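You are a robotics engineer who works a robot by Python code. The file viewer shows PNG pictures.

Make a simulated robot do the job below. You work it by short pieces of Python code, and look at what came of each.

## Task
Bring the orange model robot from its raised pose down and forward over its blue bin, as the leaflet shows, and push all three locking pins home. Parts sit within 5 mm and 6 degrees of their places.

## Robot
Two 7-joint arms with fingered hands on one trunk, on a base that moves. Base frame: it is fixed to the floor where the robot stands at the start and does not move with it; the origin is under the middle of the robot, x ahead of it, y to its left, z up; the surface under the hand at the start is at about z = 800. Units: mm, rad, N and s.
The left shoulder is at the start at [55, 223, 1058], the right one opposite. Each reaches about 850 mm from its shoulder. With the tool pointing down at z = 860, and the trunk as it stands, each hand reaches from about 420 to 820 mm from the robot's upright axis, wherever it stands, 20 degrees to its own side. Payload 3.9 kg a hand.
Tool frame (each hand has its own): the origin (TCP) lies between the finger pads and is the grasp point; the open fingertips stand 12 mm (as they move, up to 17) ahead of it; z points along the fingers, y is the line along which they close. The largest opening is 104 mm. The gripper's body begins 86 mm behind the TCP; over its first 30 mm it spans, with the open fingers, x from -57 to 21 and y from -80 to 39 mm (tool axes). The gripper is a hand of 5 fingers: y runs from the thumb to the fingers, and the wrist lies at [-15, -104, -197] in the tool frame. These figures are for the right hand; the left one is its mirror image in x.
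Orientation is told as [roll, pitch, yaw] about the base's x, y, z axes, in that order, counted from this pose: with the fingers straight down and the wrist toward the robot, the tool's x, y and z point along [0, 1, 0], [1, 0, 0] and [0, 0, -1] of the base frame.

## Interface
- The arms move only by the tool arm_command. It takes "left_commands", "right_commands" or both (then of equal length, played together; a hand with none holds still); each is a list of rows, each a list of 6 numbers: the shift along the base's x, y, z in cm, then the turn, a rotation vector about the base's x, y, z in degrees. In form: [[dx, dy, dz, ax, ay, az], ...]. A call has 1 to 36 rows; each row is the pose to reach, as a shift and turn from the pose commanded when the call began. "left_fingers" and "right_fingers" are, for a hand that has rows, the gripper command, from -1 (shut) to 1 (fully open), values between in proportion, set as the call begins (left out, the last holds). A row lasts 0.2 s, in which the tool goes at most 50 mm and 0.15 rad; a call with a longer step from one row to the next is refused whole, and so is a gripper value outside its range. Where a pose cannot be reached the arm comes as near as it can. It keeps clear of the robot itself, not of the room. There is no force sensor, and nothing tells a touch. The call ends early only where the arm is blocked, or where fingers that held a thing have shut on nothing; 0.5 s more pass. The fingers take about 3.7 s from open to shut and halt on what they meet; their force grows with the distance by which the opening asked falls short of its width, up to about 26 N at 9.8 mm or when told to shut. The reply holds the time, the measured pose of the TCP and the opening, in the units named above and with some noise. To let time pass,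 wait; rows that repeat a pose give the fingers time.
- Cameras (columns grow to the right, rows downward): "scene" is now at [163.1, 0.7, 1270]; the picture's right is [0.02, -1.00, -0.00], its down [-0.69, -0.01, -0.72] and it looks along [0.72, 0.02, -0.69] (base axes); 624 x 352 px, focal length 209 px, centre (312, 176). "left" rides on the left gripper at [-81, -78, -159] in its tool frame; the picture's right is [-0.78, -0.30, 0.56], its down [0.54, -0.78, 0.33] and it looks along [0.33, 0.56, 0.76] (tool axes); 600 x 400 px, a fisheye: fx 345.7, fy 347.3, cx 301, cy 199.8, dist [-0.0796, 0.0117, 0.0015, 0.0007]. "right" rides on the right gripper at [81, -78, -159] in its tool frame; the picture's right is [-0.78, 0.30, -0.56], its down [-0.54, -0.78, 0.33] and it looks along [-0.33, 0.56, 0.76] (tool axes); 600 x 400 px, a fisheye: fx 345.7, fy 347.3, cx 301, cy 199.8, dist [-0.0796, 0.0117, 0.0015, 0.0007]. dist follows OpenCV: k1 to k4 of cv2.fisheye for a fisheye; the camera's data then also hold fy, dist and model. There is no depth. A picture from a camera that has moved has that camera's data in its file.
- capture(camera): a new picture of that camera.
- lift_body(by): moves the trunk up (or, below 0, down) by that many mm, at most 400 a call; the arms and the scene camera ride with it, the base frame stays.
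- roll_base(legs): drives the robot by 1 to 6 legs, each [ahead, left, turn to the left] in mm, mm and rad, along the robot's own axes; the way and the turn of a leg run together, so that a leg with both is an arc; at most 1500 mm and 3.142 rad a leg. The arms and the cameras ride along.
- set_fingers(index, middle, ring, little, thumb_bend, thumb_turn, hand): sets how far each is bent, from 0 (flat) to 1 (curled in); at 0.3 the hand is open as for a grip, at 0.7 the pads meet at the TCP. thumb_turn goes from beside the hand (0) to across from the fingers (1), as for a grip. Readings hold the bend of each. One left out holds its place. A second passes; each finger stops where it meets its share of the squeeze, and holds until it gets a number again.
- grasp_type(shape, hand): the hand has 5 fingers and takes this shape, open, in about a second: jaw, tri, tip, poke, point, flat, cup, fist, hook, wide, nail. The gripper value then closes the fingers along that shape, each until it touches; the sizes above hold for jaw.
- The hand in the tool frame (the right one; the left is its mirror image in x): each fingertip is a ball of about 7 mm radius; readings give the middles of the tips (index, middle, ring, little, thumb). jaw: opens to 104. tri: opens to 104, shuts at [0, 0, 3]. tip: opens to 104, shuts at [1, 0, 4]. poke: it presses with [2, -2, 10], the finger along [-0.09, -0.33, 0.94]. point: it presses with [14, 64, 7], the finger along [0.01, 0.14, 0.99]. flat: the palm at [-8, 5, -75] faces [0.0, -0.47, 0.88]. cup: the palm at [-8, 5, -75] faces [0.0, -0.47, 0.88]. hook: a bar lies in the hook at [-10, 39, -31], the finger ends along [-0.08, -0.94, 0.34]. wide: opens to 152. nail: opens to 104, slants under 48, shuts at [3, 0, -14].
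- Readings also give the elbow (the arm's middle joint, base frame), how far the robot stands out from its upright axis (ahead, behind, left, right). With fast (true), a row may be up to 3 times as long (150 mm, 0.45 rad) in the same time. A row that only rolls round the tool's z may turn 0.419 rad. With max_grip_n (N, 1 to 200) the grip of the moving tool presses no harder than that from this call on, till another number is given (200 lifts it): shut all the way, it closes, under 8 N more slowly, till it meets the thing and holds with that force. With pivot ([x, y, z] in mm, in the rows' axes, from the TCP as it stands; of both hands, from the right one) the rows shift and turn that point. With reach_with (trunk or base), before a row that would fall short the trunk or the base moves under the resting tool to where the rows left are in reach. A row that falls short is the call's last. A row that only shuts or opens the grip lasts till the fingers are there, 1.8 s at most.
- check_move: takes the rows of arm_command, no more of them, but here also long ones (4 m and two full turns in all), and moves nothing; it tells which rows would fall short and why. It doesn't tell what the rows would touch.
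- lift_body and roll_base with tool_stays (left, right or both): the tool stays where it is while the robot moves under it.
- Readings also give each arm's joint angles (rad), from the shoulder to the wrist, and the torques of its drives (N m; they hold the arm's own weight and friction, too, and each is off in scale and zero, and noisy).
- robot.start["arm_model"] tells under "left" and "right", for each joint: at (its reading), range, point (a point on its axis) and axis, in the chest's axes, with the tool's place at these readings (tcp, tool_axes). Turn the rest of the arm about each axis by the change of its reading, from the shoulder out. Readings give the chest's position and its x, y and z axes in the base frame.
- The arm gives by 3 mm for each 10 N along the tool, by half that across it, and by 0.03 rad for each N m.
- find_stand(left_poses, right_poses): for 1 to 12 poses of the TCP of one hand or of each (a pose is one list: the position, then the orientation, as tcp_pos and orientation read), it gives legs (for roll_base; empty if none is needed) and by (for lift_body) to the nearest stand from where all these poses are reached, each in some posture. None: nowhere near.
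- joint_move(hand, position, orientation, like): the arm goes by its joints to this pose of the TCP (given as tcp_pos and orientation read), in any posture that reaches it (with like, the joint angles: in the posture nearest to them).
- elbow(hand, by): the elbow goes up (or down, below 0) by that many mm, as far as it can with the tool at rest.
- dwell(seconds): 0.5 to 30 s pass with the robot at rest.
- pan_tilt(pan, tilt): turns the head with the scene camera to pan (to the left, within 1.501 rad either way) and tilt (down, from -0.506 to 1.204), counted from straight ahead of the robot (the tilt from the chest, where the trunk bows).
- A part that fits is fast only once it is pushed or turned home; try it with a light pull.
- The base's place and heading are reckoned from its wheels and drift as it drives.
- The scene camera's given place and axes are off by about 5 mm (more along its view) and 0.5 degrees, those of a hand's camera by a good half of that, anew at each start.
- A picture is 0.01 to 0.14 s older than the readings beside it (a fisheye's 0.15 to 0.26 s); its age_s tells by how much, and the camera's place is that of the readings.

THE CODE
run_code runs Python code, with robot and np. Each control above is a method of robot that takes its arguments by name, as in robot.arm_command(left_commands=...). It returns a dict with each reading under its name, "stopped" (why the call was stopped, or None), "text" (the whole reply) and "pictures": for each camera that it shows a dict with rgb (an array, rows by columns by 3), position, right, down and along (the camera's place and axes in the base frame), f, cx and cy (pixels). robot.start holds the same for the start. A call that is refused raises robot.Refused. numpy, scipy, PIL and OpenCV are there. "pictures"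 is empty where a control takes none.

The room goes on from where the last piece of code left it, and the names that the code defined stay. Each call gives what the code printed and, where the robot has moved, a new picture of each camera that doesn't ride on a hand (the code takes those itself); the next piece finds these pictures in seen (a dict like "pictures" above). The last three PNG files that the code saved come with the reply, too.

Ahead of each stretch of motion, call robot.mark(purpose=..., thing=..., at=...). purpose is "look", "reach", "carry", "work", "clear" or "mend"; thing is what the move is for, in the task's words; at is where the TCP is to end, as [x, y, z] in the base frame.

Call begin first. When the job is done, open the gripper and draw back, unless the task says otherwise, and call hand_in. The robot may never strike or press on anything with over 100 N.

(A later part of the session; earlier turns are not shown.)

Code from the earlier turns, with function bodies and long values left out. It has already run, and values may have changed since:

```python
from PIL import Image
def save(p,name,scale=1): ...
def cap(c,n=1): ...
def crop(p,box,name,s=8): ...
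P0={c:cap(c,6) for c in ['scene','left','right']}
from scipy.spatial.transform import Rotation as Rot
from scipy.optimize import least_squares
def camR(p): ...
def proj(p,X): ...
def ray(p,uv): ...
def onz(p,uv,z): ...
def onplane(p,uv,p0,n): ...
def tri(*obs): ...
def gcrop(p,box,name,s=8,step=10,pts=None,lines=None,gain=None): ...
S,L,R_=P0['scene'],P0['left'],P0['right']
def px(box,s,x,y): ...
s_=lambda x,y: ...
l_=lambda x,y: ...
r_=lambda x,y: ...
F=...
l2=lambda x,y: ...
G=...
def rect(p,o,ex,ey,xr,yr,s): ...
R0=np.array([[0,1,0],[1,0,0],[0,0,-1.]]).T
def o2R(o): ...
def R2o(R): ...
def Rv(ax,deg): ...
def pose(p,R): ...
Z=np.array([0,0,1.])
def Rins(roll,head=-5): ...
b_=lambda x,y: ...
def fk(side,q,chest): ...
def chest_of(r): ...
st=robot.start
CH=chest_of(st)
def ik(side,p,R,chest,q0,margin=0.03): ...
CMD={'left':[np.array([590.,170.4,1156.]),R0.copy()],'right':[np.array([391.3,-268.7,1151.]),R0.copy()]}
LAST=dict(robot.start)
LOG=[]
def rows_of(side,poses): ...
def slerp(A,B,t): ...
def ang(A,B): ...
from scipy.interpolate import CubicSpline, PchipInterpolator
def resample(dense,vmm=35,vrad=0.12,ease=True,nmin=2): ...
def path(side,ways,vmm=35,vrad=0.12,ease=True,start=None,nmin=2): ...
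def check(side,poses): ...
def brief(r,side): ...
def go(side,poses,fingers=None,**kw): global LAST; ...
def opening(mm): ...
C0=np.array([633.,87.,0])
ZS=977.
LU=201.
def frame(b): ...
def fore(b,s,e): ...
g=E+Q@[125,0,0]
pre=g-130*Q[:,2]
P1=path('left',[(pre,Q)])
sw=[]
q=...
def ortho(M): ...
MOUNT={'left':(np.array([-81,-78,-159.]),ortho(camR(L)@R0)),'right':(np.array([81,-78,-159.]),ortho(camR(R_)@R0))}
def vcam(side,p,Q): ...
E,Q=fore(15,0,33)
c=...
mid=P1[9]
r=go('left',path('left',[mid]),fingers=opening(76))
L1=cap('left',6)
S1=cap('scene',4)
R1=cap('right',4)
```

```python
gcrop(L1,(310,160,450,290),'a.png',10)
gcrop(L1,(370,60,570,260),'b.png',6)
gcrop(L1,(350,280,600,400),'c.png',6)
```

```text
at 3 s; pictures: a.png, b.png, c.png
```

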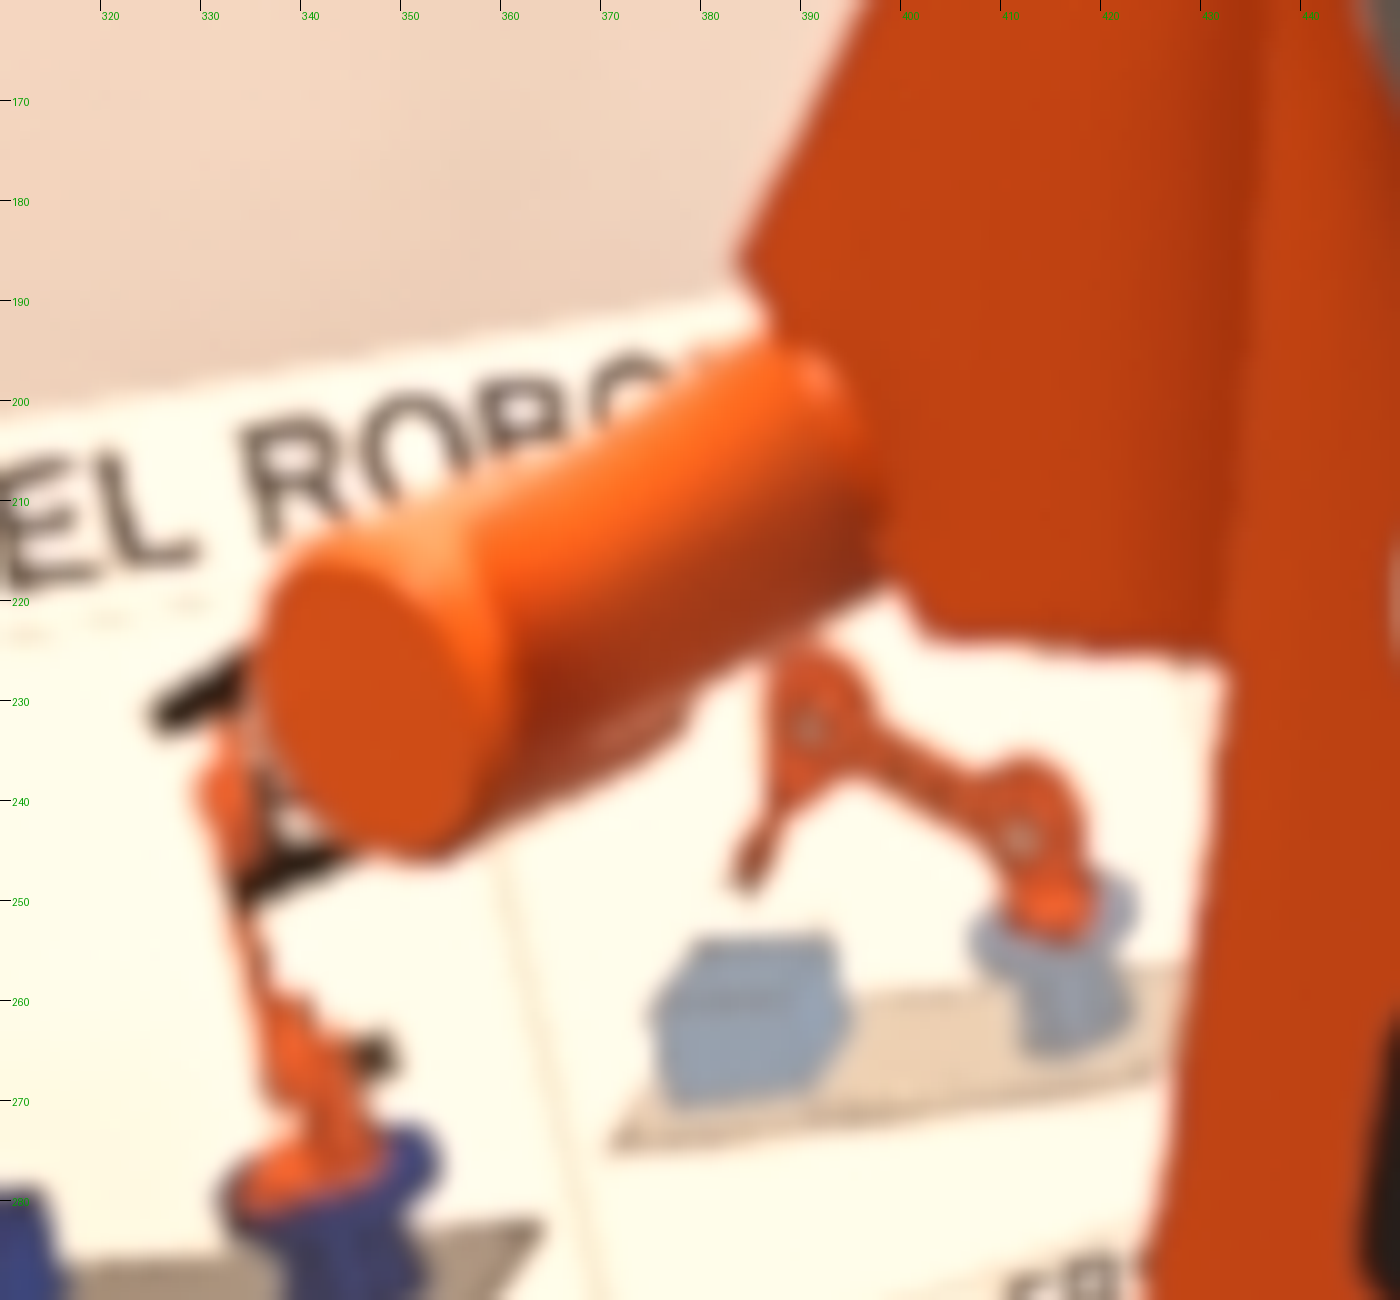

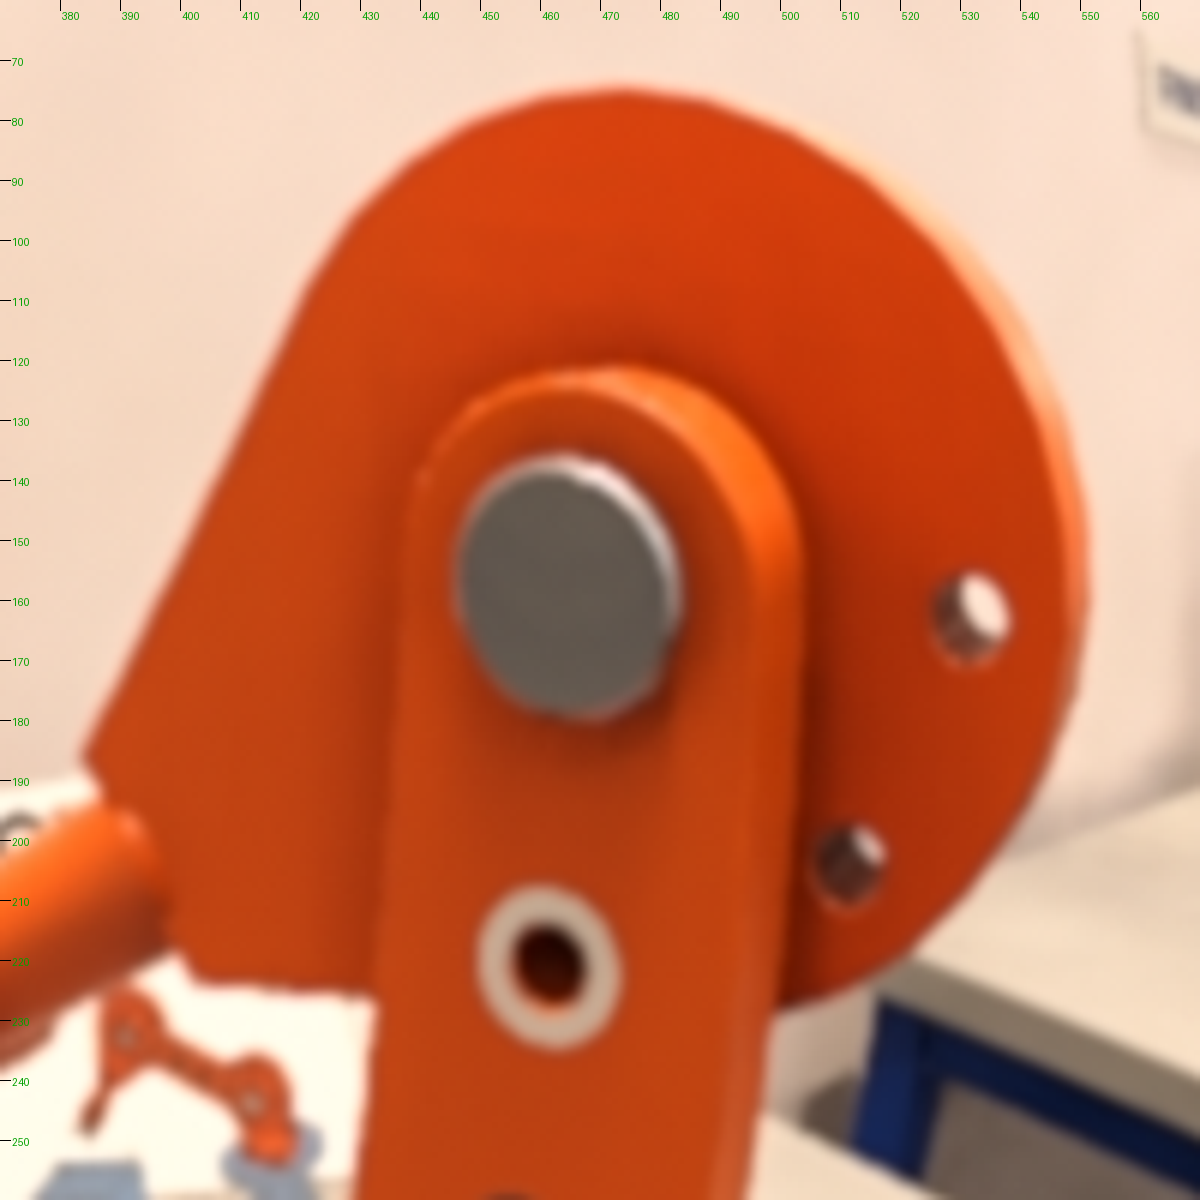

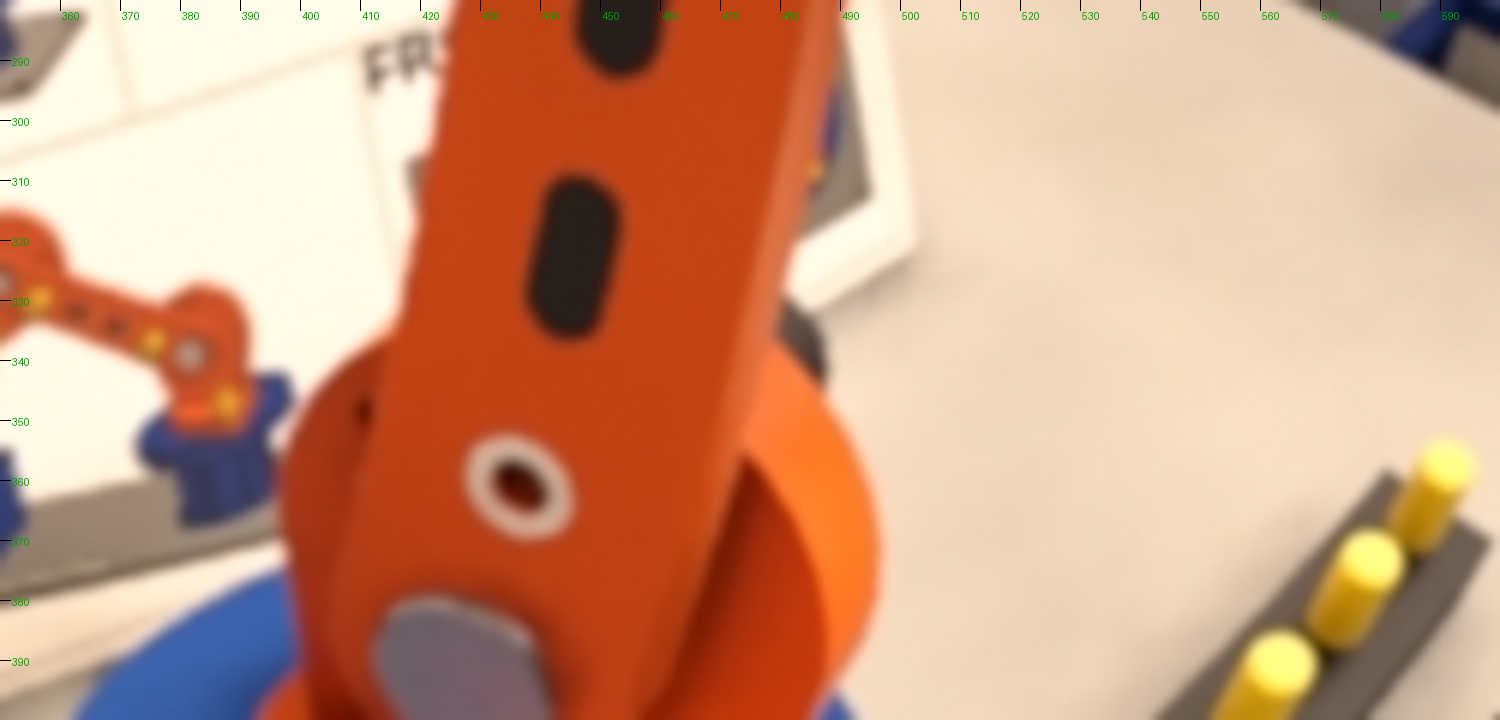

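```python
# ---- small bundle adjustment
PAR={}; PRI={}; PICS={}; OBS=[]; CIRC=[]
def addp(k,v,sig=None):
    PAR[k]=np.atleast_1d(np.array(v,float))
    if sig is not None: PRI[k]=(PAR[k].copy(),np.ones_like(PAR[k])*sig)
addp('m_scene',np.zeros(6),np.array([4,4,7,.5,.5,.5])); 
for c in ['left','right']: addp('m_'+c,np.zeros(6),np.array([2.5,2.5,4,.3,.3,.3]))
def addpic(name,p,cam,sp=0.8,sr=0.06):
    PICS[name]=(p,cam); addp('d_'+name,np.zeros(6),np.array([sp]*3+[sr]*3))
def corr(p,cam,par=None,name=None):
    par=par or PAR; m=par['m_'+cam]+(par['d_'+name] if name else 0)
    M=camR(p); M=ortho(M); c=dict(p); c['position']=p['position']+M.T@m[:3]
    M=Rot.from_rotvec(np.radians(m[3:])).as_matrix()@M; c['right'],c['down'],c['along']=M; return c
def PC(name,par=None): return corr(PICS[name][0],PICS[name][1],par,name)
for k,v,sg in [('C',[633,87],None),('zs',977,None),('du',0,3),('LU',201,None),('wf',27,5),('wh',3,1),('wd',11,1),('rs',40,5),('re',40,5),('rb',66,5),('zd',906,None),('zt',922,None),('at',125,5),('a1',175,None),('a2',210,None),('Rd',80,5),('LF',150,30),('ww',17,2),('ae1',100,None),('ae2',140,None),('wm1',-37,10),('wm2',-68,10)]: addp(k,v,sg)
addp('J0',[15,0,33])
def mp(feat,J,par=None):
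    P=par or PAR; g=lambda k:P[k][0]
    if 'p_'+feat in P: return P['p_'+feat]
    C=np.r_[P['C'],0]
    if feat in('h1','h2'): a=np.radians(g('a'+feat[1])); return C+[g('rb')*np.cos(a),g('rb')*np.sin(a),g('zd')]
    b,s,e=P[J] if isinstance(J,str) else J
    if feat=='tab': a=np.radians(b+g('at')); return C+[g('rb')*np.cos(a),g('rb')*np.sin(a),g('zt')]
    u,w=frame(b); s=np.radians(s); e=np.radians(e); a=np.sin(s)*u+np.cos(s)*Z
    Sx=C+Z*g('zs')+u*g('du'); E=Sx+a*g('LU'); f=np.cos(e)*u-np.sin(e)*Z
    if feat=='S': return Sx
    if feat=='E': return E
    if feat=='shub': return Sx+w*(g('wf')+g('wh'))
    if feat=='ehub': return E+w*(g('wf')+g('wh'))
    if feat=='sring': return Sx+a*g('rs')+w*g('wf')
    if feat=='ering': return E-a*g('re')+w*g('wf')
    if feat=='emot': return E+w*g('wm1')
    if feat=='smot': return Sx+w*g('wm2')
    if feat=='wrist': return E+f*g('LF')+w*g('ww')
    if feat in('e1','e2'): t=e+np.radians(g('a'+feat)); return E+g('re')*(np.cos(t)*u-np.sin(t)*Z)+w*g('wd')
    if feat in('s1','s2'): t=np.radians(g('a'+feat)); return Sx+g('rs')*(np.sin(t)*u+np.cos(t)*Z)+w*g('wd')
    if feat in('ct','cb'):
        n=np.sin(e)*u+np.cos(e)*Z; return E+f*P['corner'][0]+n*P['corner'][1]*(1 if feat=='ct' else -1)+w*g('wd')
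    raise KeyError(feat)
addp('corner',[85,15],20)
def ob(pic,feat,uv,J='J0',sig=0.5): OBS.append((pic,feat,np.array(uv,float),J,sig))
EXTRA=[]
def solve(verbose=True):
    keys=list(PAR); idx=np.cumsum([0]+[len(PAR[k]) for k in keys])
    un=lambda x:{k:x[idx[i]:idx[i+1]] for i,k in enumerate(keys)}
    cache={}
    def res(x):
        P=un(x); cams={}
        for n in PICS:
            key=(n,P['m_'+PICS[n][1]].tobytes(),P['d_'+n].tobytes())
            if key not in cache: cache[key]=PC(n,P)
            cams[n]=cache[key]
        out=[]
        for n in PICS:
            oo=[o for o in OBS if o[0]==n]
            if oo: out.append(((proj(cams[n],[mp(o[1],o[3],P) for o in oo])-[o[2] for o in oo])/np.array([o[4] for o in oo])[:,None]).ravel())
        for fn in EXTRA: out.append(np.atleast_1d(fn(P,cams)))
        for k,(m,s) in PRI.items(): out.append((P[k]-m)/s)
        return np.concatenate(out)
    s=least_squares(res,np.concatenate([PAR[k] for k in keys]),loss='soft_l1',f_scale=2,x_scale='jac',max_nfev=25)
    PAR.update({k:v.copy() for k,v in un(s.x).items()})
    sd=un(np.sqrt(np.abs(np.diag(np.linalg.pinv(s.jac.T@s.jac)))))
    print('cost',round(2*s.cost,1),'dof',len(s.fun)-len(s.x))
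    if verbose:
        for k in keys:
            if not k.startswith('d_'): print(k,PAR[k],'+-',sd[k])
    for o in OBS:
        e=proj(PC(o[0]),mp(o[1],o[3]))[0]-o[2]
        if np.linalg.norm(e)>2.5*o[4]: print('  big',o[0],o[1],e)
    return sd
addpic('S0',S,'scene'); addpic('L0',L,'left'); addpic('R0',R_,'right'); addpic('L1',L1,'left')
nm={id(S):'S0',id(L):'L0',id(R_):'R0'}
ren={'elbow hub':'ehub','sh hub':'shub'}
for D in (F,G):
    for k,v in D.items():
        if k in('wrist','elbow motor end','sh motor end'): continue
        kk=ren.get(k,k)
        if kk not in('tab','h1','h2','ehub','shub'): addp('p_'+kk,tri(*v)[0])
        for p,uv in v: ob(nm[id(p)],kk,uv,sig=0.4 if kk in('tab','h1','h2') else (1.5 if 'hub' in kk else 0.7))
a1=lambda x,y:px((310,160),10,x,y); b1=lambda x,y:px((370,60),6,x,y); c1=lambda x,y:px((350,280),6,x,y)
for k,uv,sg in [('ehub',b1(564,595),.6),('ering',b1(549,967),.4),('e1',b1(849,865),.5),('e2',b1(971,619),.5),('wrist',a1(369,705),1),('ct',a1(733,262),.7),('cb',a1(922,640),.7),('sring',c1(519,487),.4),('pin1',c1(1281,663),.7),('pin2',c1(1371,559),.7),('pin3',c1(1446,464),.7),('leafBR',c1(918,250),1),('fa_BR',c1(872,199),.7)]: ob('L1',k,uv,sig=sg)
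addp('p_leafTL',[923,155,1076]); ob('L0','leafTL',l2(63,298),sig=1)
EXTRA.append(lambda P,c:np.array([P['p_pin1'][2]-P['p_pin2'][2],P['p_pin3'][2]-P['p_pin2'][2],P['p_screwFR'][2]-P['p_screwBR'][2],P['p_screwFR'][2]-P['p_screwFL'][2],P['p_cornerFR'][2]-P['p_cornerBR'][2],P['p_leafTL'][2]-P['p_leafTR'][2],P['p_fa_TL'][2]-P['p_fa_TR'][2],P['p_fa_BL'][2]-P['p_fa_BR'][2]])/0.3)
sd=solve()
u,w=frame(PAR['J0'][0])
Image.fromarray(rect(PC('L1'),mp('E','J0')+w*PAR['wd'],-u,Z,(-190,70),(-230,70),4)).save('a.png')
```

```text
cost 17.5 dof 74
m_scene [-1.73 -0.67 -1.85 -0.    0.26  0.4 ] +- [2.62 2.89 3.11 0.29 0.25 0.22]
m_left [ 1.52 -1.09  3.23 -0.12 -0.12  0.  ] +- [2.3  1.88 2.04 0.21 0.22 0.18]
m_right [-0.36  0.13 -2.1   0.05  0.08 -0.04] +- [2.14 2.19 2.44 0.23 0.23 0.21]
C [633.1  87.8] +- [3.08 2.18]
zs [981.58] +- [3.53]
du [-0.11] +- [1.96]
LU [200.23] +- [3.32]
wf [27.07] +- [1.31]
wh [2.9] +- [0.78]
wd [10.22] +- [1.04]
rs [40.64] +- [3.07]
re [39.99] +- [0.62]
rb [66.91] +- [1.76]
zd [907.02] +- [2.94]
zt [923.33] +- [3.11]
at [124.75] +- [1.75]
a1 [174.44] +- [0.57]
a2 [209.36] +- [1.08]
Rd [80.] +- [5.]
LF [135.15] +- [4.46]
ww [17.] +- [1.97]
ae1 [101.47] +- [1.06]
ae2 [145.33] +- [1.01]
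wm1 [-37.] +- [10.]
wm2 [-68.] +- [10.]
J0 [14.8  -0.01 35.21] +- [1.53 0.26 0.44]
corner [82.32 16.34] +- [2.14 0.45]
p_screwFR [530.04   2.48 816.33] +- [2.57 2.11 4.02]
p_cornerFR [514.84 -10.17 812.22] +- [2.51 2.1  3.92]
p_screwBR [718.18 -13.6  816.33] +- [4.09 2.65 4.03]
p_cornerBR [728.31 -29.05 812.23] +- [3.59 2.49 3.92]
p_screwFL [574.31 477.66 816.32] +- [3.27 5.29 4.03]
p_pin1 [ 533.64 -111.77  864.32] +- [2.29 2.19 2.92]
p_pin2 [ 529.05 -160.76  864.31] +- [2.31 2.34 2.92]
p_pin3 [ 524.75 -210.26  864.31] +- [2.36 2.54 2.93]
p_leafBR [ 748.05 -246.06  810.67] +- [3.63 3.29 4.12]
p_leafTR [ 894.3  -259.93 1067.46] +- [11.15  3.75  4.74]
p_fa_TL [818.78 -53.4  898.3 ] +- [4.03 2.51 3.58]
p_fa_TR [ 801.54 -233.97  898.31] +- [3.96 3.18 3.57]
p_fa_BR [ 763.46 -230.34  830.8 ] +- [3.52 3.18 3.68]
p_fa_BL [779.61 -49.55 830.79] +- [3.67 2.51 3.69]
p_leafTL [ 934.71  154.52 1067.46] +- [9.16 3.38 4.75]
at 3 s; pictures: a.png
```

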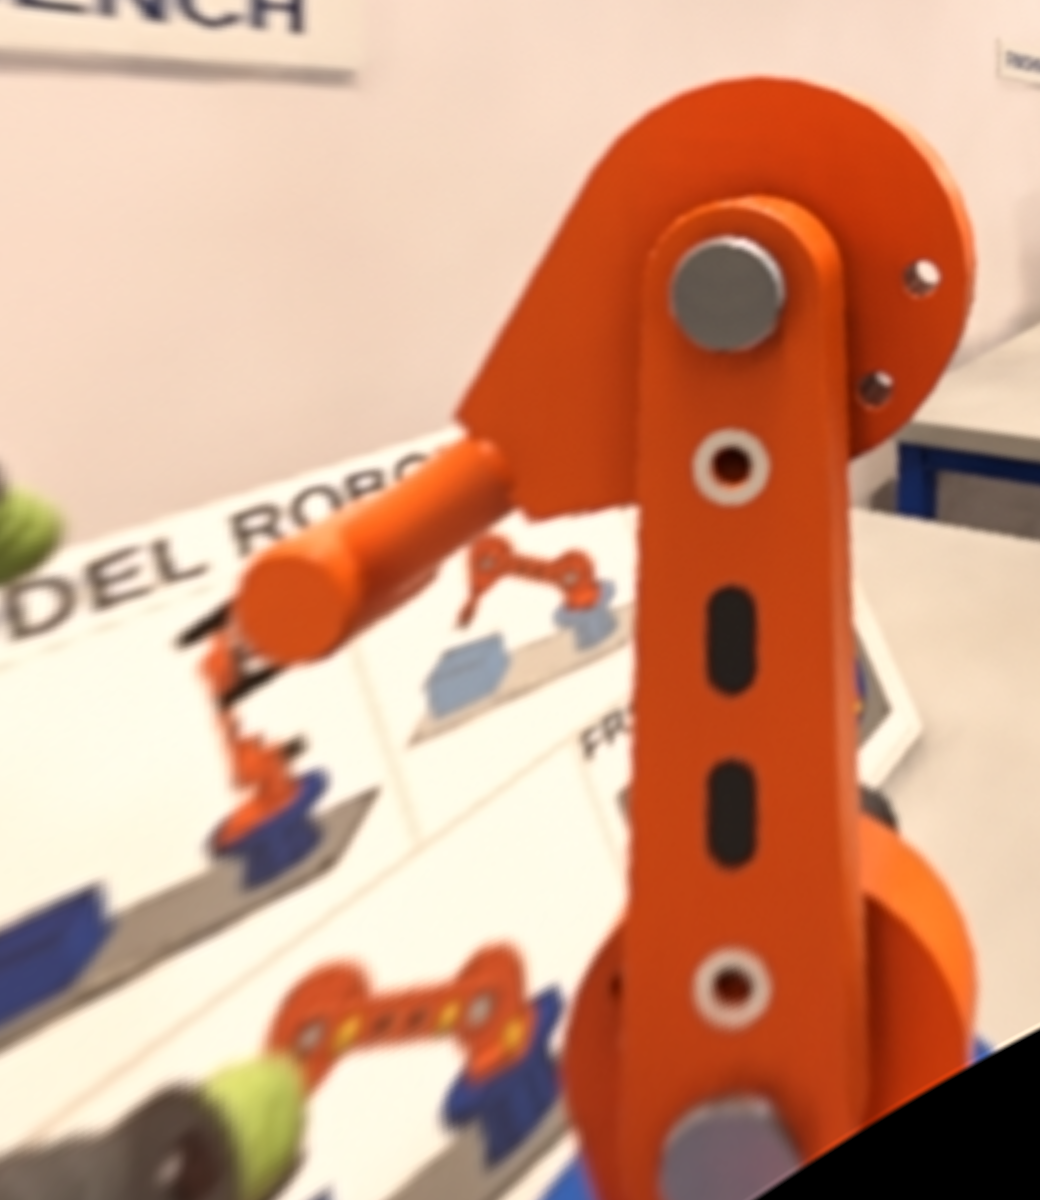

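```python
def fore(b,s,e):
    u,w=frame(b); E=mp('E',(b,s,e)); e=np.radians(e)
    return E,np.array([np.cos(e)*u-np.sin(e)*Z,np.sin(e)*u+np.cos(e)*Z,-w]).T
addp('as1',58,10)
JT=(84.7,60,50); J0=tuple(PAR['J0'])
def grasp(J,phi,fg=101,dz=4):
    E,Q=fore(*J); T=Q@Rv([1,0,0],phi); return E+Q@[fg,0,0]+T[:,2]*dz,T
for phi in [0,15,30,45,60]:
    print('phi',phi)
    for J,back in [(J0,60),(J0,0),(JT,0)]:
        p,T=grasp(J,phi); c=vcam('left',p-back*T[:,2],T)
        print('  z',T[:,2],'cam',c['position'].round(),'wrist',(p+T@[15,-104,-197]).round(),{k:proj(c,mp(k,J))[0].round().tolist() for k in ['s1','sring','ering','ehub','tab']})
    sw=[grasp(np.array(J0)*(1-t)+np.array(JT)*t,phi) for t in np.linspace(0,1,7)]
    print('  ',check('left',sw).split('\n')[0])
```

```text
phi 0
  z [ 0.26 -0.97  0.  ] cam [ 550.  288. 1107.] wrist [ 617.  283. 1030.] {'s1': [366.0, 456.0], 'sring': [416.0, 454.0], 'ering': [464.0, 253.0], 'ehub': [468.0, 183.0], 'tab': [404.0, 594.0]}
  z [ 0.26 -0.97  0.  ] cam [ 566.  230. 1107.] wrist [ 617.  283. 1030.] {'s1': [318.0, 488.0], 'sring': [376.0, 497.0], 'ering': [445.0, 223.0], 'ehub': [448.0, 129.0], 'tab': [358.0, 660.0]}
  z [ 1.   -0.09  0.  ] cam [ 490.  228. 1016.] wrist [456. 273. 926.] {'s1': [649.0, 404.0], 'sring': [662.0, 415.0], 'ering': [514.0, 195.0], 'ehub': [448.0, 129.0], 'tab': [687.0, 647.0]}
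   every row is in reach
phi 15
  z [ 0.1  -0.97 -0.21] cam [ 580.  309. 1154.] wrist [ 642.  311. 1074.] {'s1': [383.0, 441.0], 'sring': [431.0, 440.0], 'ering': [470.0, 265.0], 'ehub': [475.0, 194.0], 'tab': [434.0, 551.0]}
  z [ 0.1  -0.97 -0.21] cam [ 586.  251. 1141.] wrist [ 642.  311. 1074.] {'s1': [347.0, 467.0], 'sring': [404.0, 473.0], 'ering': [455.0, 241.0], 'ehub': [458.0, 143.0], 'tab': [408.0, 598.0]}
  z [ 0.94 -0.29 -0.17] cam [ 479.  262. 1044.] wrist [440. 316. 960.] {'s1': [621.0, 385.0], 'sring': [630.0, 398.0], 'ering': [520.0, 215.0], 'ehub': [458.0, 143.0], 'tab': [636.0, 551.0]}
   every row is in reach
phi 30
  z [-0.06 -0.91 -0.41] cam [ 614.  316. 1203.] wrist [ 672.  325. 1120.] {'s1': [393.0, 420.0], 'sring': [439.0, 419.0], 'ering': [474.0, 272.0], 'ehub': [482.0, 205.0], 'tab': [449.0, 508.0]}
  z [-0.06 -0.91 -0.41] cam [ 610.  261. 1178.] wrist [ 672.  325. 1120.] {'s1': [364.0, 440.0], 'sring': [418.0, 444.0], 'ering': [462.0, 253.0], 'ehub': [469.0, 159.0], 'tab': [432.0, 542.0]}
  z [ 0.83 -0.46 -0.32] cam [ 479.  297. 1073.] wrist [438. 360. 997.] {'s1': [598.0, 359.0], 'sring': [605.0, 374.0], 'ering': [522.0, 228.0], 'ehub': [469.0, 159.0], 'tab': [607.0, 487.0]}
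   every row is in reach
phi 45
  z [-0.21 -0.79 -0.58] cam [ 650.  307. 1249.] wrist [ 706.  324. 1166.] {'s1': [397.0, 396.0], 'sring': [440.0, 395.0], 'ering': [476.0, 275.0], 'ehub': [488.0, 217.0], 'tab': [453.0, 466.0]}
  z [-0.21 -0.79 -0.58] cam [ 637.  259. 1215.] wrist [ 706.  324. 1166.] {'s1': [371.0, 410.0], 'sring': [423.0, 412.0], 'ering': [465.0, 258.0], 'ehub': [478.0, 175.0], 'tab': [441.0, 490.0]}
  z [ 0.65 -0.6  -0.45] cam [ 490.  330. 1101.] wrist [ 451.  402. 1033.] {'s1': [577.0, 329.0], 'sring': [584.0, 345.0], 'ering': [521.0, 234.0], 'ehub': [478.0, 175.0], 'tab': [585.0, 434.0]}
   left hand would fall short: row 1, 2, 3 (row 1: the arm is stretched; short by 24.0 mm and 0.122 rad; another posture of the arm reaches the last pose; with reach_with the robot looks for a place from which the rows are in reach)
phi 60
  z [-0.36 -0.61 -0.71] cam [ 686.  283. 1291.] wrist [ 741.  309. 1209.] {'s1': [396.0, 370.0], 'sring': [438.0, 369.0], 'ering': [476.0, 274.0], 'ehub': [492.0, 226.0], 'tab': [451.0, 424.0]}
  z [-0.36 -0.61 -0.71] cam [ 665.  246. 1248.] wrist [ 741.  309. 1209.] {'s1': [372.0, 379.0], 'sring': [422.0, 379.0], 'ering': [466.0, 258.0], 'ehub': [485.0, 189.0], 'tab': [440.0, 440.0]}
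  z [ 0.44 -0.71 -0.56] cam [ 513.  359. 1128.] wrist [ 478.  440. 1067.] {'s1': [556.0, 297.0], 'sring': [563.0, 313.0], 'ering': [516.0, 233.0], 'ehub': [485.0, 189.0], 'tab': [564.0, 385.0]}
   left hand would fall short: row 1, 2, 3, 4 (row 1: the arm is stretched; short by 43.0 mm and 0.297 rad; another posture of the arm reaches the last pose; with reach_with the robot looks for a place from which the rows are in reach)
at 3 s; pictures: scene
```

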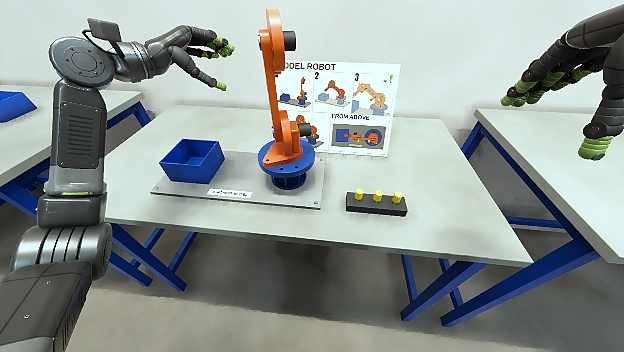

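```python
PHI=28
gp,gT=grasp(J0,PHI)
print(CMD['left'][1],gT,gp,np.degrees(ang(gT,CMD['left'][1])))
for back in [60,75]:
  for t in [0.3,0.5,0.7,1]:
    T=slerp(CMD['left'][1],gT,t); p=gp-back*gT[:,2]+[5,0,12]
    c=vcam('left',p,T); print(back,t,p,c['position'],(c['position']-mp('S',J0))@u,{k:proj(c,mp(k,J0))[0].round().tolist() for k in ['s1','sring','wrist']},check('left',[(p,T)]).split('\n')[0])
```

```text
[[ 0.49  0.8   0.35]
 [ 0.67 -0.09 -0.74]
 [-0.56  0.59 -0.58]] [[ 0.79  0.61 -0.04]
 [ 0.21 -0.32 -0.92]
 [-0.58  0.72 -0.38]] [ 712.61  105.16 1122.03] 32.638345860553734
60 0.3 [ 719.78  160.53 1157.05] [ 572.51  259.42 1237.42] -14.629824691222087 {'s1': [404.0, 434.0], 'sring': [437.0, 449.0], 'wrist': [328.0, 314.0]} every row is in reach
60 0.5 [ 719.78  160.53 1157.05] [ 581.93  277.37 1229.67] -0.9374694366408696 {'s1': [402.0, 433.0], 'sring': [439.0, 444.0], 'wrist': [322.0, 317.0]} every row is in reach
60 0.7 [ 719.78  160.53 1157.05] [ 593.33  293.9  1221.45] 14.304269340151748 {'s1': [399.0, 433.0], 'sring': [440.0, 440.0], 'wrist': [316.0, 320.0]} every row is in reach
60 1 [ 719.78  160.53 1157.05] [ 613.79  315.61 1208.47] 39.63480571579002 {'s1': [395.0, 434.0], 'sring': [440.0, 434.0], 'wrist': [309.0, 324.0]} left hand would fall short: row 1 (row 1: the arm is stretched; short by 8.0 mm and 0.052 rad; the last pose is in reach with the trunk moved by -100.0 mm; with reach_with the robot looks for a place from which the rows are in reach)
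75 0.3 [ 720.32  174.37 1162.8 ] [ 573.05  273.26 1243.17] -10.569086622351719 {'s1': [415.0, 429.0], 'sring': [447.0, 442.0], 'wrist': [343.0, 315.0]} every row is in reach
75 0.5 [ 720.32  174.37 1162.8 ] [ 582.47  291.21 1235.42] 3.1232686322294985 {'s1': [411.0, 429.0], 'sring': [447.0, 438.0], 'wrist': [336.0, 317.0]} every row is in reach
75 0.7 [ 720.32  174.37 1162.8 ] [ 593.87  307.75 1227.2 ] 18.36500740902211 {'s1': [407.0, 429.0], 'sring': [446.0, 434.0], 'wrist': [329.0, 320.0]} every row is in reach
75 1 [ 720.32  174.37 1162.8 ] [ 614.33  329.45 1214.23] 43.69554378466039 {'s1': [401.0, 429.0], 'sring': [444.0, 429.0], 'wrist': [320.0, 325.0]} left hand would fall short: row 1 (row 1: the arm is stretched; short by 10.0 mm and 0.07 rad; no clear posture reaches the last pose from here; it does with the base 100.0 mm ahead and 0.0 to the left; it does with the tool turned by [0.314, -0.175, 0.384] rad about the base axes; with reach_with the robot looks for a place from which the rows are in reach)
at 3 s; pictures: scene
```

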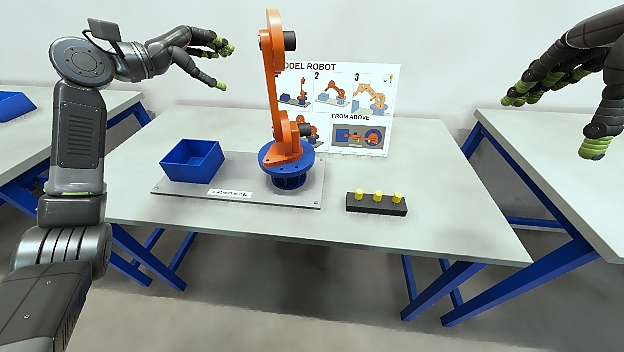

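```python
PHI=16
gp,gT=grasp(J0,PHI)
P2=path('left',[(gp-55*gT[:,2]-8*u,slerp(CMD['left'][1],gT,0.85)),(gp,gT)],vmm=20,vrad=0.1)
print(len(P2),check('left',P2))
robot.mark(purpose='reach',thing="orange model robot's forearm",at=[float(a) for a in gp])
r=go('left',P2,fingers=opening(56))
L2=cap('left',4); S2=cap('scene',4)
gcrop(corr(L2,'left'),(0,0,600,400),'a.png',2.5,50,pts=[mp(k,J0) for k in['ehub','ering','wrist','e1','e2','ct','cb']]+[gp+gT@t for t in np.array(r['left_fingertips'])])
gcrop(S2,(150,0,350,140),'b.png',6)
```

```text
10 every row is in reach
left fingertips at the last pose, as now bent (base frame): [[736.0, 95.0, 1160.0], [749.0, 98.0, 1151.0], [762.0, 105.0, 1143.0], [771.0, 121.0, 1135.0], [685.0, 108.0, 1086.0]]
t 6.6 stopped None | tcp [ 712.5  105.  1121. ] err [-0.62  0.03 -1.67] rot err deg [ 0.05  0.   -0.04] w 55.7
  q [1.361, 0.185, -0.047, 0.827, 1.813, -1.112, -0.55] tau [20.83, 2.29, 3.22, 6.32, 0.82, 0.18, 0.25] elbow [365.0, 280.5, 959.4] chest [17.4, 0.1, 1063.1]
  tips [[-6.2, 34.8, 4.3], [10.9, 34.5, 4.9], [27.3, 35.6, 0.5], [41.8, 34.5, -10.2], [0.1, -36.0, 2.9]] bend [0.49, 0.49, 0.48, 0.49, 0.49, 1.0]
at 7 s; pictures: scene, a.png, b.png
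```

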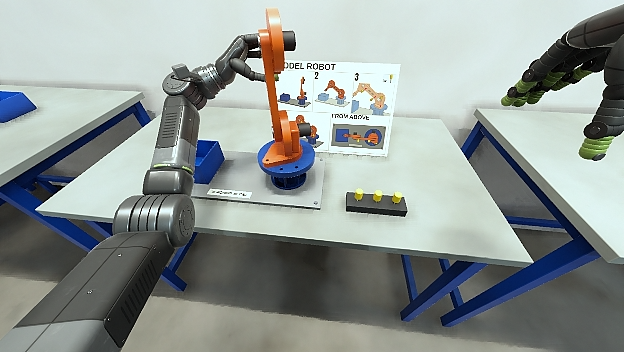

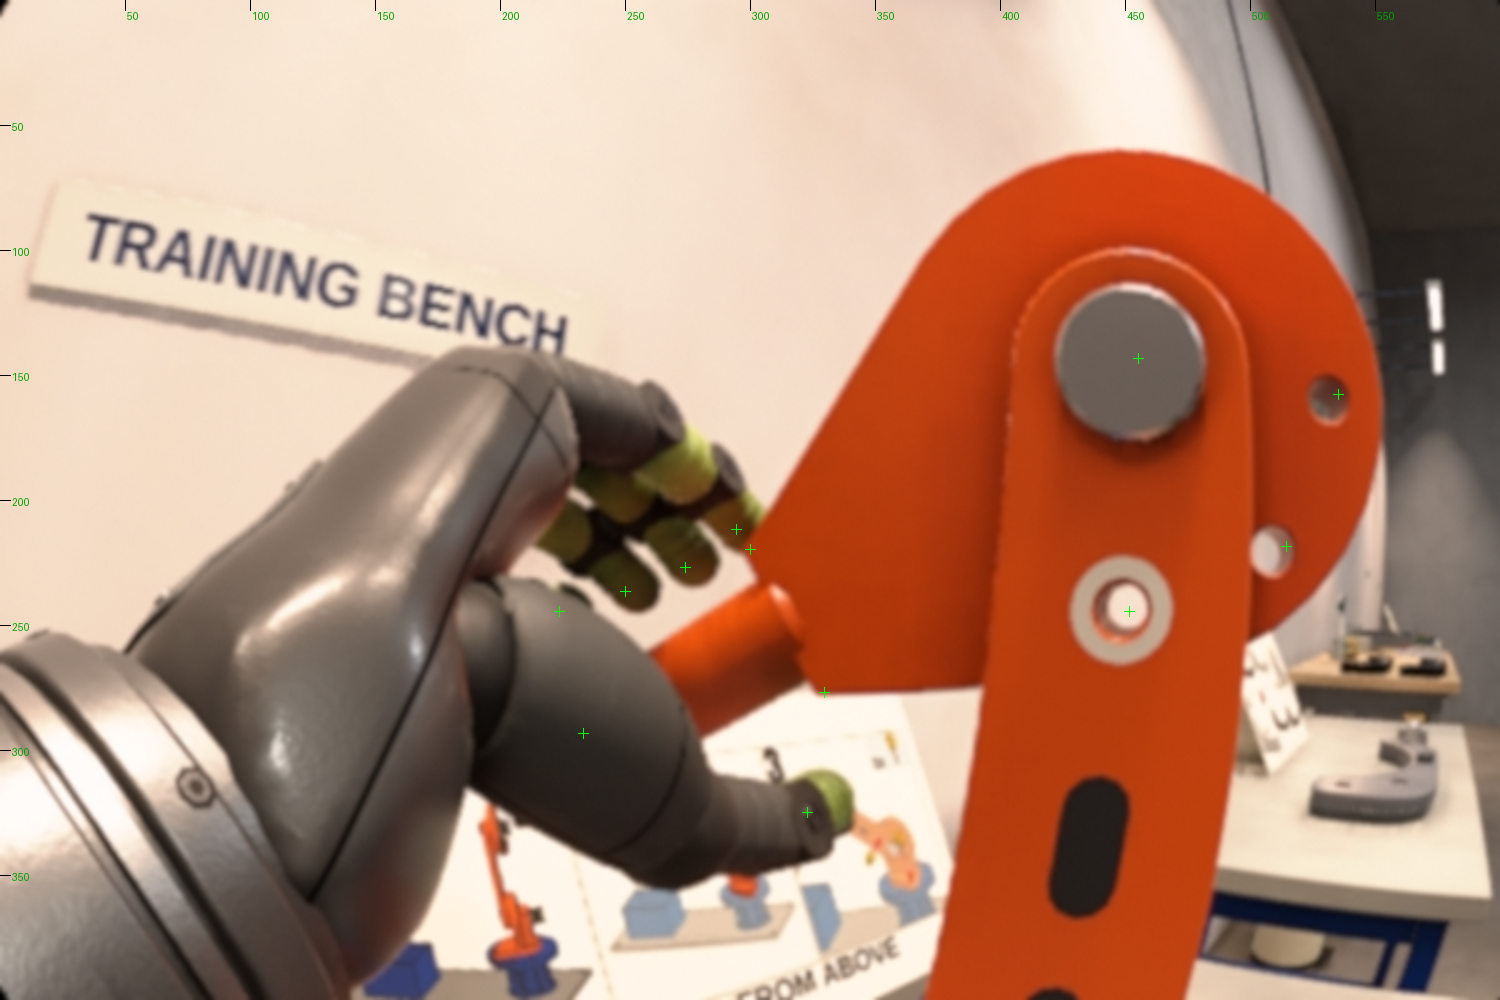

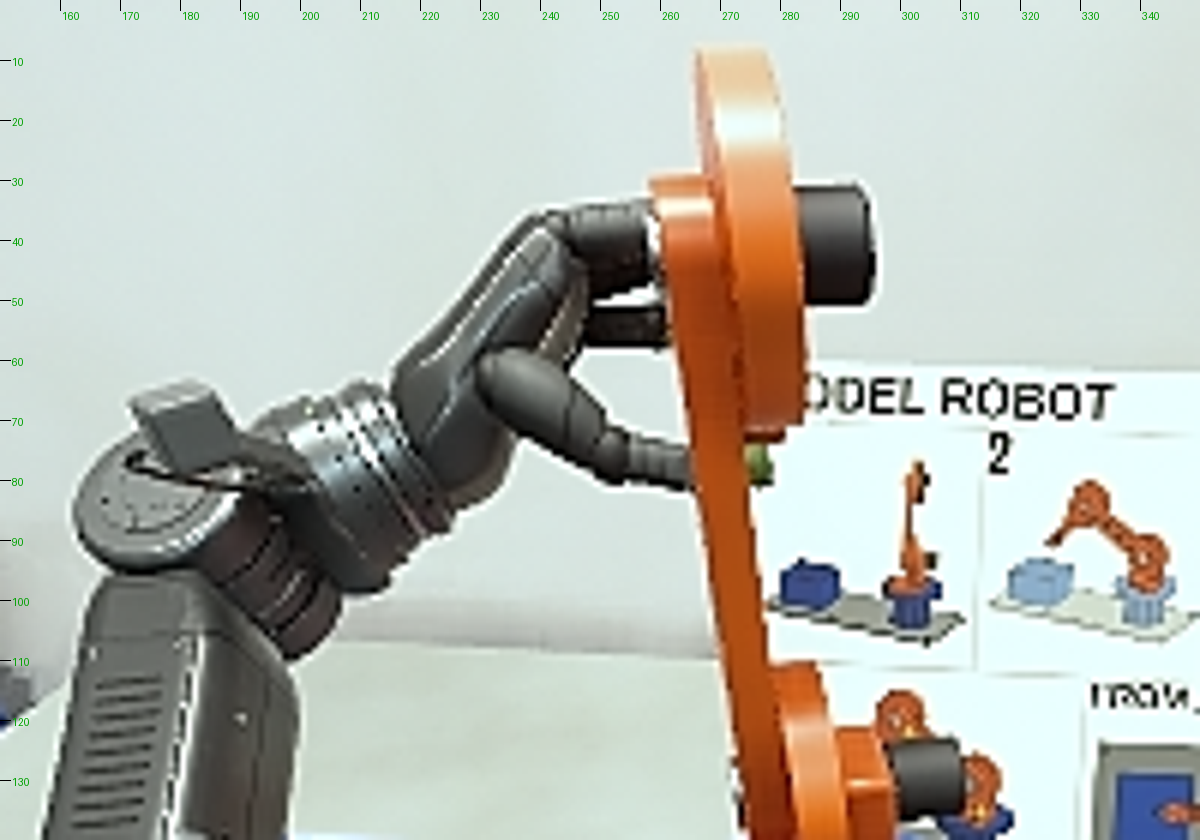

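```python
from scipy.ndimage import map_coordinates, gaussian_filter1d
def samp(p,W):
    q=proj(p,W.reshape(-1,3))-0.5
    return np.stack([map_coordinates(p['rgb'][...,k].astype(float),[q[:,1],q[:,0]],order=3,mode='nearest') for k in range(3)],-1).reshape(W.shape)
def fitcirc(p,c,n,r,dr=1.5,arc=None,uv=None,it=3,wts=None,fixr=False,ex=None):
    n=np.array(n,float); c=np.array(c,float)
    if uv is not None: c=onplane(p,uv,c,n)
    if ex is None: ex=np.cross(Z,n) if abs(n[2])<0.9 else np.array([1.,0,0])-n*n[0]
    ex=ex/np.linalg.norm(ex); ey=np.cross(n,ex)
    th=np.radians(np.linspace(0,360,72,endpoint=False) if arc is None else np.concatenate([np.arange(a,b,4.) for a,b in arc]))
    for _ in range(it):
        rs=np.linspace(r-dr,r+dr,41); D=np.cos(th)[:,None]*ex+np.sin(th)[:,None]*ey
        I=samp(p,c+D[:,None,:]*rs[None,:,None]); g=np.gradient(I,axis=1)
        g=np.linalg.norm(g,axis=2) if wts is None else np.maximum(g@np.array(wts,float),0)
        g=gaussian_filter1d(g,1.5,axis=1); m=g.max(1,keepdims=True); ww=np.maximum(g-0.7*m,0)+1e-9
        re=(ww*rs).sum(1)/ww.sum(1); x=re*np.cos(th); y=re*np.sin(th); k=np.minimum(m[:,0]/np.median(m),1)
        s=least_squares(lambda a:k*(np.hypot(x-a[0],y-a[1])-(r if fixr else a[2])),[0,0,r],loss='soft_l1',f_scale=0.1)
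        pts=c+x[:,None]*ex+y[:,None]*ey
        c=c+s.x[0]*ex+s.x[1]*ey; r=r if fixr else s.x[2]
    t=np.linspace(0,2*np.pi,60)
    return dict(c=c,r=r,uv=proj(p,c)[0],rms=np.std(s.fun),line=c+r*(np.cos(t)[:,None]*ex+np.sin(t)[:,None]*ey),pix=proj(p,pts))
def setob(pic,feat,uv,J='J0',sig=0.3):
    OBS[:]=[o for o in OBS if not(o[0]==pic and o[1]==feat)]; ob(pic,feat,uv,J,sig)
addpic('L2',L2,'left')
lines=[]
for pic,items in [('L1',[('ehub',13,None),('ering',8.7,None),('e1',4.2,None),('e2',4.2,None),('sring',8.7,None)]),('L2',[('ehub',13,(1130,364)),('ering',8.7,(1121,610)),('e1',4.2,(1271,552)),('e2',4.2,(1329,398))])]:
    for k,rr,uv in items:
        f=fitcirc(PC(pic),mp(k,'J0'),w,rr,uv=None if uv is None else np.array(uv)/2.5,wts=[1,-.5,-.5] if k in('e1','e2','ehub') else None)
        print(pic,k,f['uv'],round(f['r'],2),round(f['rms'],2)); setob(pic,k,f['uv'],sig=0.8 if k=='ehub' else 0.3)
        if pic=='L2': lines.append(f['line'])
gcrop(PC('L2'),(380,90,570,290),'a.png',6,lines=lines)
ob('L2','cb',np.array([818,692])/2.5,sig=0.8)
for k,a,b in [('signBL',(349,245),(27,298)),('signBR',(888,197),None)]:
    if b: addp('p_'+k,tri((L1,np.array(a)/2.5),(L2,np.array(b)/2.5))[0]); ob('L1',k,np.array(a)/2.5,sig=1); ob('L2',k,np.array(b)/2.5,sig=1)
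# rim of the blue disc
rimL=fitcirc(PC('L0'),np.r_[PAR['C'],PAR['zd']],Z,83,dr=4,arc=[(60,125),(160,290)],wts=[1,0.3,-1.0]); print(rimL['c'],rimL['r'],rimL['rms'])
gcrop(PC('L0'),(380,140,570,320),'b.png',6,lines=[rimL['line']])
def rays(p,uv):
    uv=np.array(uv,float)
    if p.get('model')=='fisheye':
        x=(uv[:,0]-p['cx'])/p['f']; y=(uv[:,1]-p['cy'])/p['fy']; td=np.hypot(x,y); th=td.copy(); k=p['dist']
        for i in range(12): th=td/(1+k[0]*th**2+k[1]*th**4+k[2]*th**6+k[3]*th**8)
        d=np.c_[x/td*np.sin(th),y/td*np.sin(th),np.cos(th)]
    else:
        d=np.c_[(uv[:,0]-p['cx'])/p['f'],(uv[:,1]-p['cy'])/p['f'],np.ones(len(uv))]; d/=np.linalg.norm(d,axis=1)[:,None]
    return d@camR(p)
def rimres(pic,pix,sig=0.8):
    def fn(P,c):
        d=rays(c[pic],pix); X=c[pic]['position']+d*((P['zd'][0]-c[pic]['position'][2])/d[:,2])[:,None]
        return (np.linalg.norm(X[:,:2]-P['C'],axis=1)-P['Rd'][0])/sig
    return fn
EXTRA.append(rimres('L0',rimL['pix'][::2]))
sd=solve()
```

```text
L1 ehub [464.65 157.97] 13.1 0.14
L1 ering [461.35 221.35] 8.74 0.06
L1 e1 [511.8  204.03] 4.11 0.13
L1 e2 [531.86 162.81] 4.39 0.12
L1 sring [436.49 361.37] 8.9 0.09
L2 ehub [452.56 144.17] 13.06 0.21
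L2 ering [448.69 244.15] 8.63 0.04
L2 e1 [509.09 219.54] 4.4 0.1
L2 e2 [531.53 159.36] 4.21 0.04
[631.43  88.17 907.02] 80.69008917051067 0.25584960579320737
cost 25.6 dof 110
m_scene [-0.9  -0.95 -2.07 -0.04  0.19  0.41] +- [2.46 2.88 3.05 0.28 0.24 0.21]
m_left [ 2.27 -1.92  2.67 -0.17 -0.14  0.04] +- [2.29 1.67 1.58 0.19 0.19 0.16]
m_right [ 0.3   0.41 -2.26  0.06 -0.03 -0.06] +- [2.08 2.17 2.34 0.22 0.21 0.2 ]
C [632.1  86.5] +- [2.47 1.71]
zs [983.13] +- [3.36]
du [1.01] +- [1.2]
LU [199.93] +- [3.21]
wf [28.03] +- [1.02]
wh [1.62] +- [0.79]
wd [9.07] +- [1.04]
rs [40.48] +- [2.99]
re [40.17] +- [0.44]
rb [65.52] +- [0.65]
zd [907.35] +- [2.71]
zt [923.66] +- [2.87]
at [123.28] +- [0.84]
a1 [174.59] +- [0.43]
a2 [210.25] +- [0.44]
Rd [80.77] +- [0.71]
LF [134.1] +- [3.08]
ww [17.01] +- [1.97]
ae1 [100.18] +- [0.38]
ae2 [144.63] +- [0.51]
wm1 [-37.] +- [10.]
wm2 [-68.] +- [10.]
J0 [15.57  0.08 35.38] +- [0.65 0.22 0.31]
corner [82.99 16.4 ] +- [1.11 0.35]
p_screwFR [530.62   0.79 816.75] +- [2.4  1.73 3.82]
p_cornerFR [515.41 -11.86 812.68] +- [2.34 1.73 3.71]
p_screwBR [718.89 -15.37 816.75] +- [3.92 2.28 3.83]
p_cornerBR [729.   -30.84 812.69] +- [3.38 2.08 3.72]
p_screwFL [574.89 475.72 816.74] +- [3.07 5.01 3.83]
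p_pin1 [ 533.89 -113.3   865.03] +- [2.14 1.89 2.67]
p_pin2 [ 529.28 -162.3   865.03] +- [2.17 2.07 2.67]
p_pin3 [ 524.97 -211.83  865.03] +- [2.2  2.3  2.68]
p_leafBR [ 748.72 -248.01  811.28] +- [3.43 2.96 3.88]
p_leafTR [ 894.29 -261.57 1068.58] +- [11.1   3.5   4.55]
p_fa_TL [819.44 -55.14 898.91] +- [3.88 2.07 3.32]
p_fa_TR [ 802.29 -235.86  898.92] +- [3.82 2.84 3.32]
p_fa_BR [ 764.16 -232.28  831.38] +- [3.31 2.84 3.43]
p_fa_BL [780.27 -51.36 831.37] +- [3.47 2.08 3.44]
p_leafTL [ 934.35  152.9  1068.58] +- [8.98 3.02 4.56]
as1 [58.] +- [10.]
p_signBL [1141.14  298.32 1252.34] +- [19.78  4.02  3.79]
at 7 s; pictures: a.png, b.png
```

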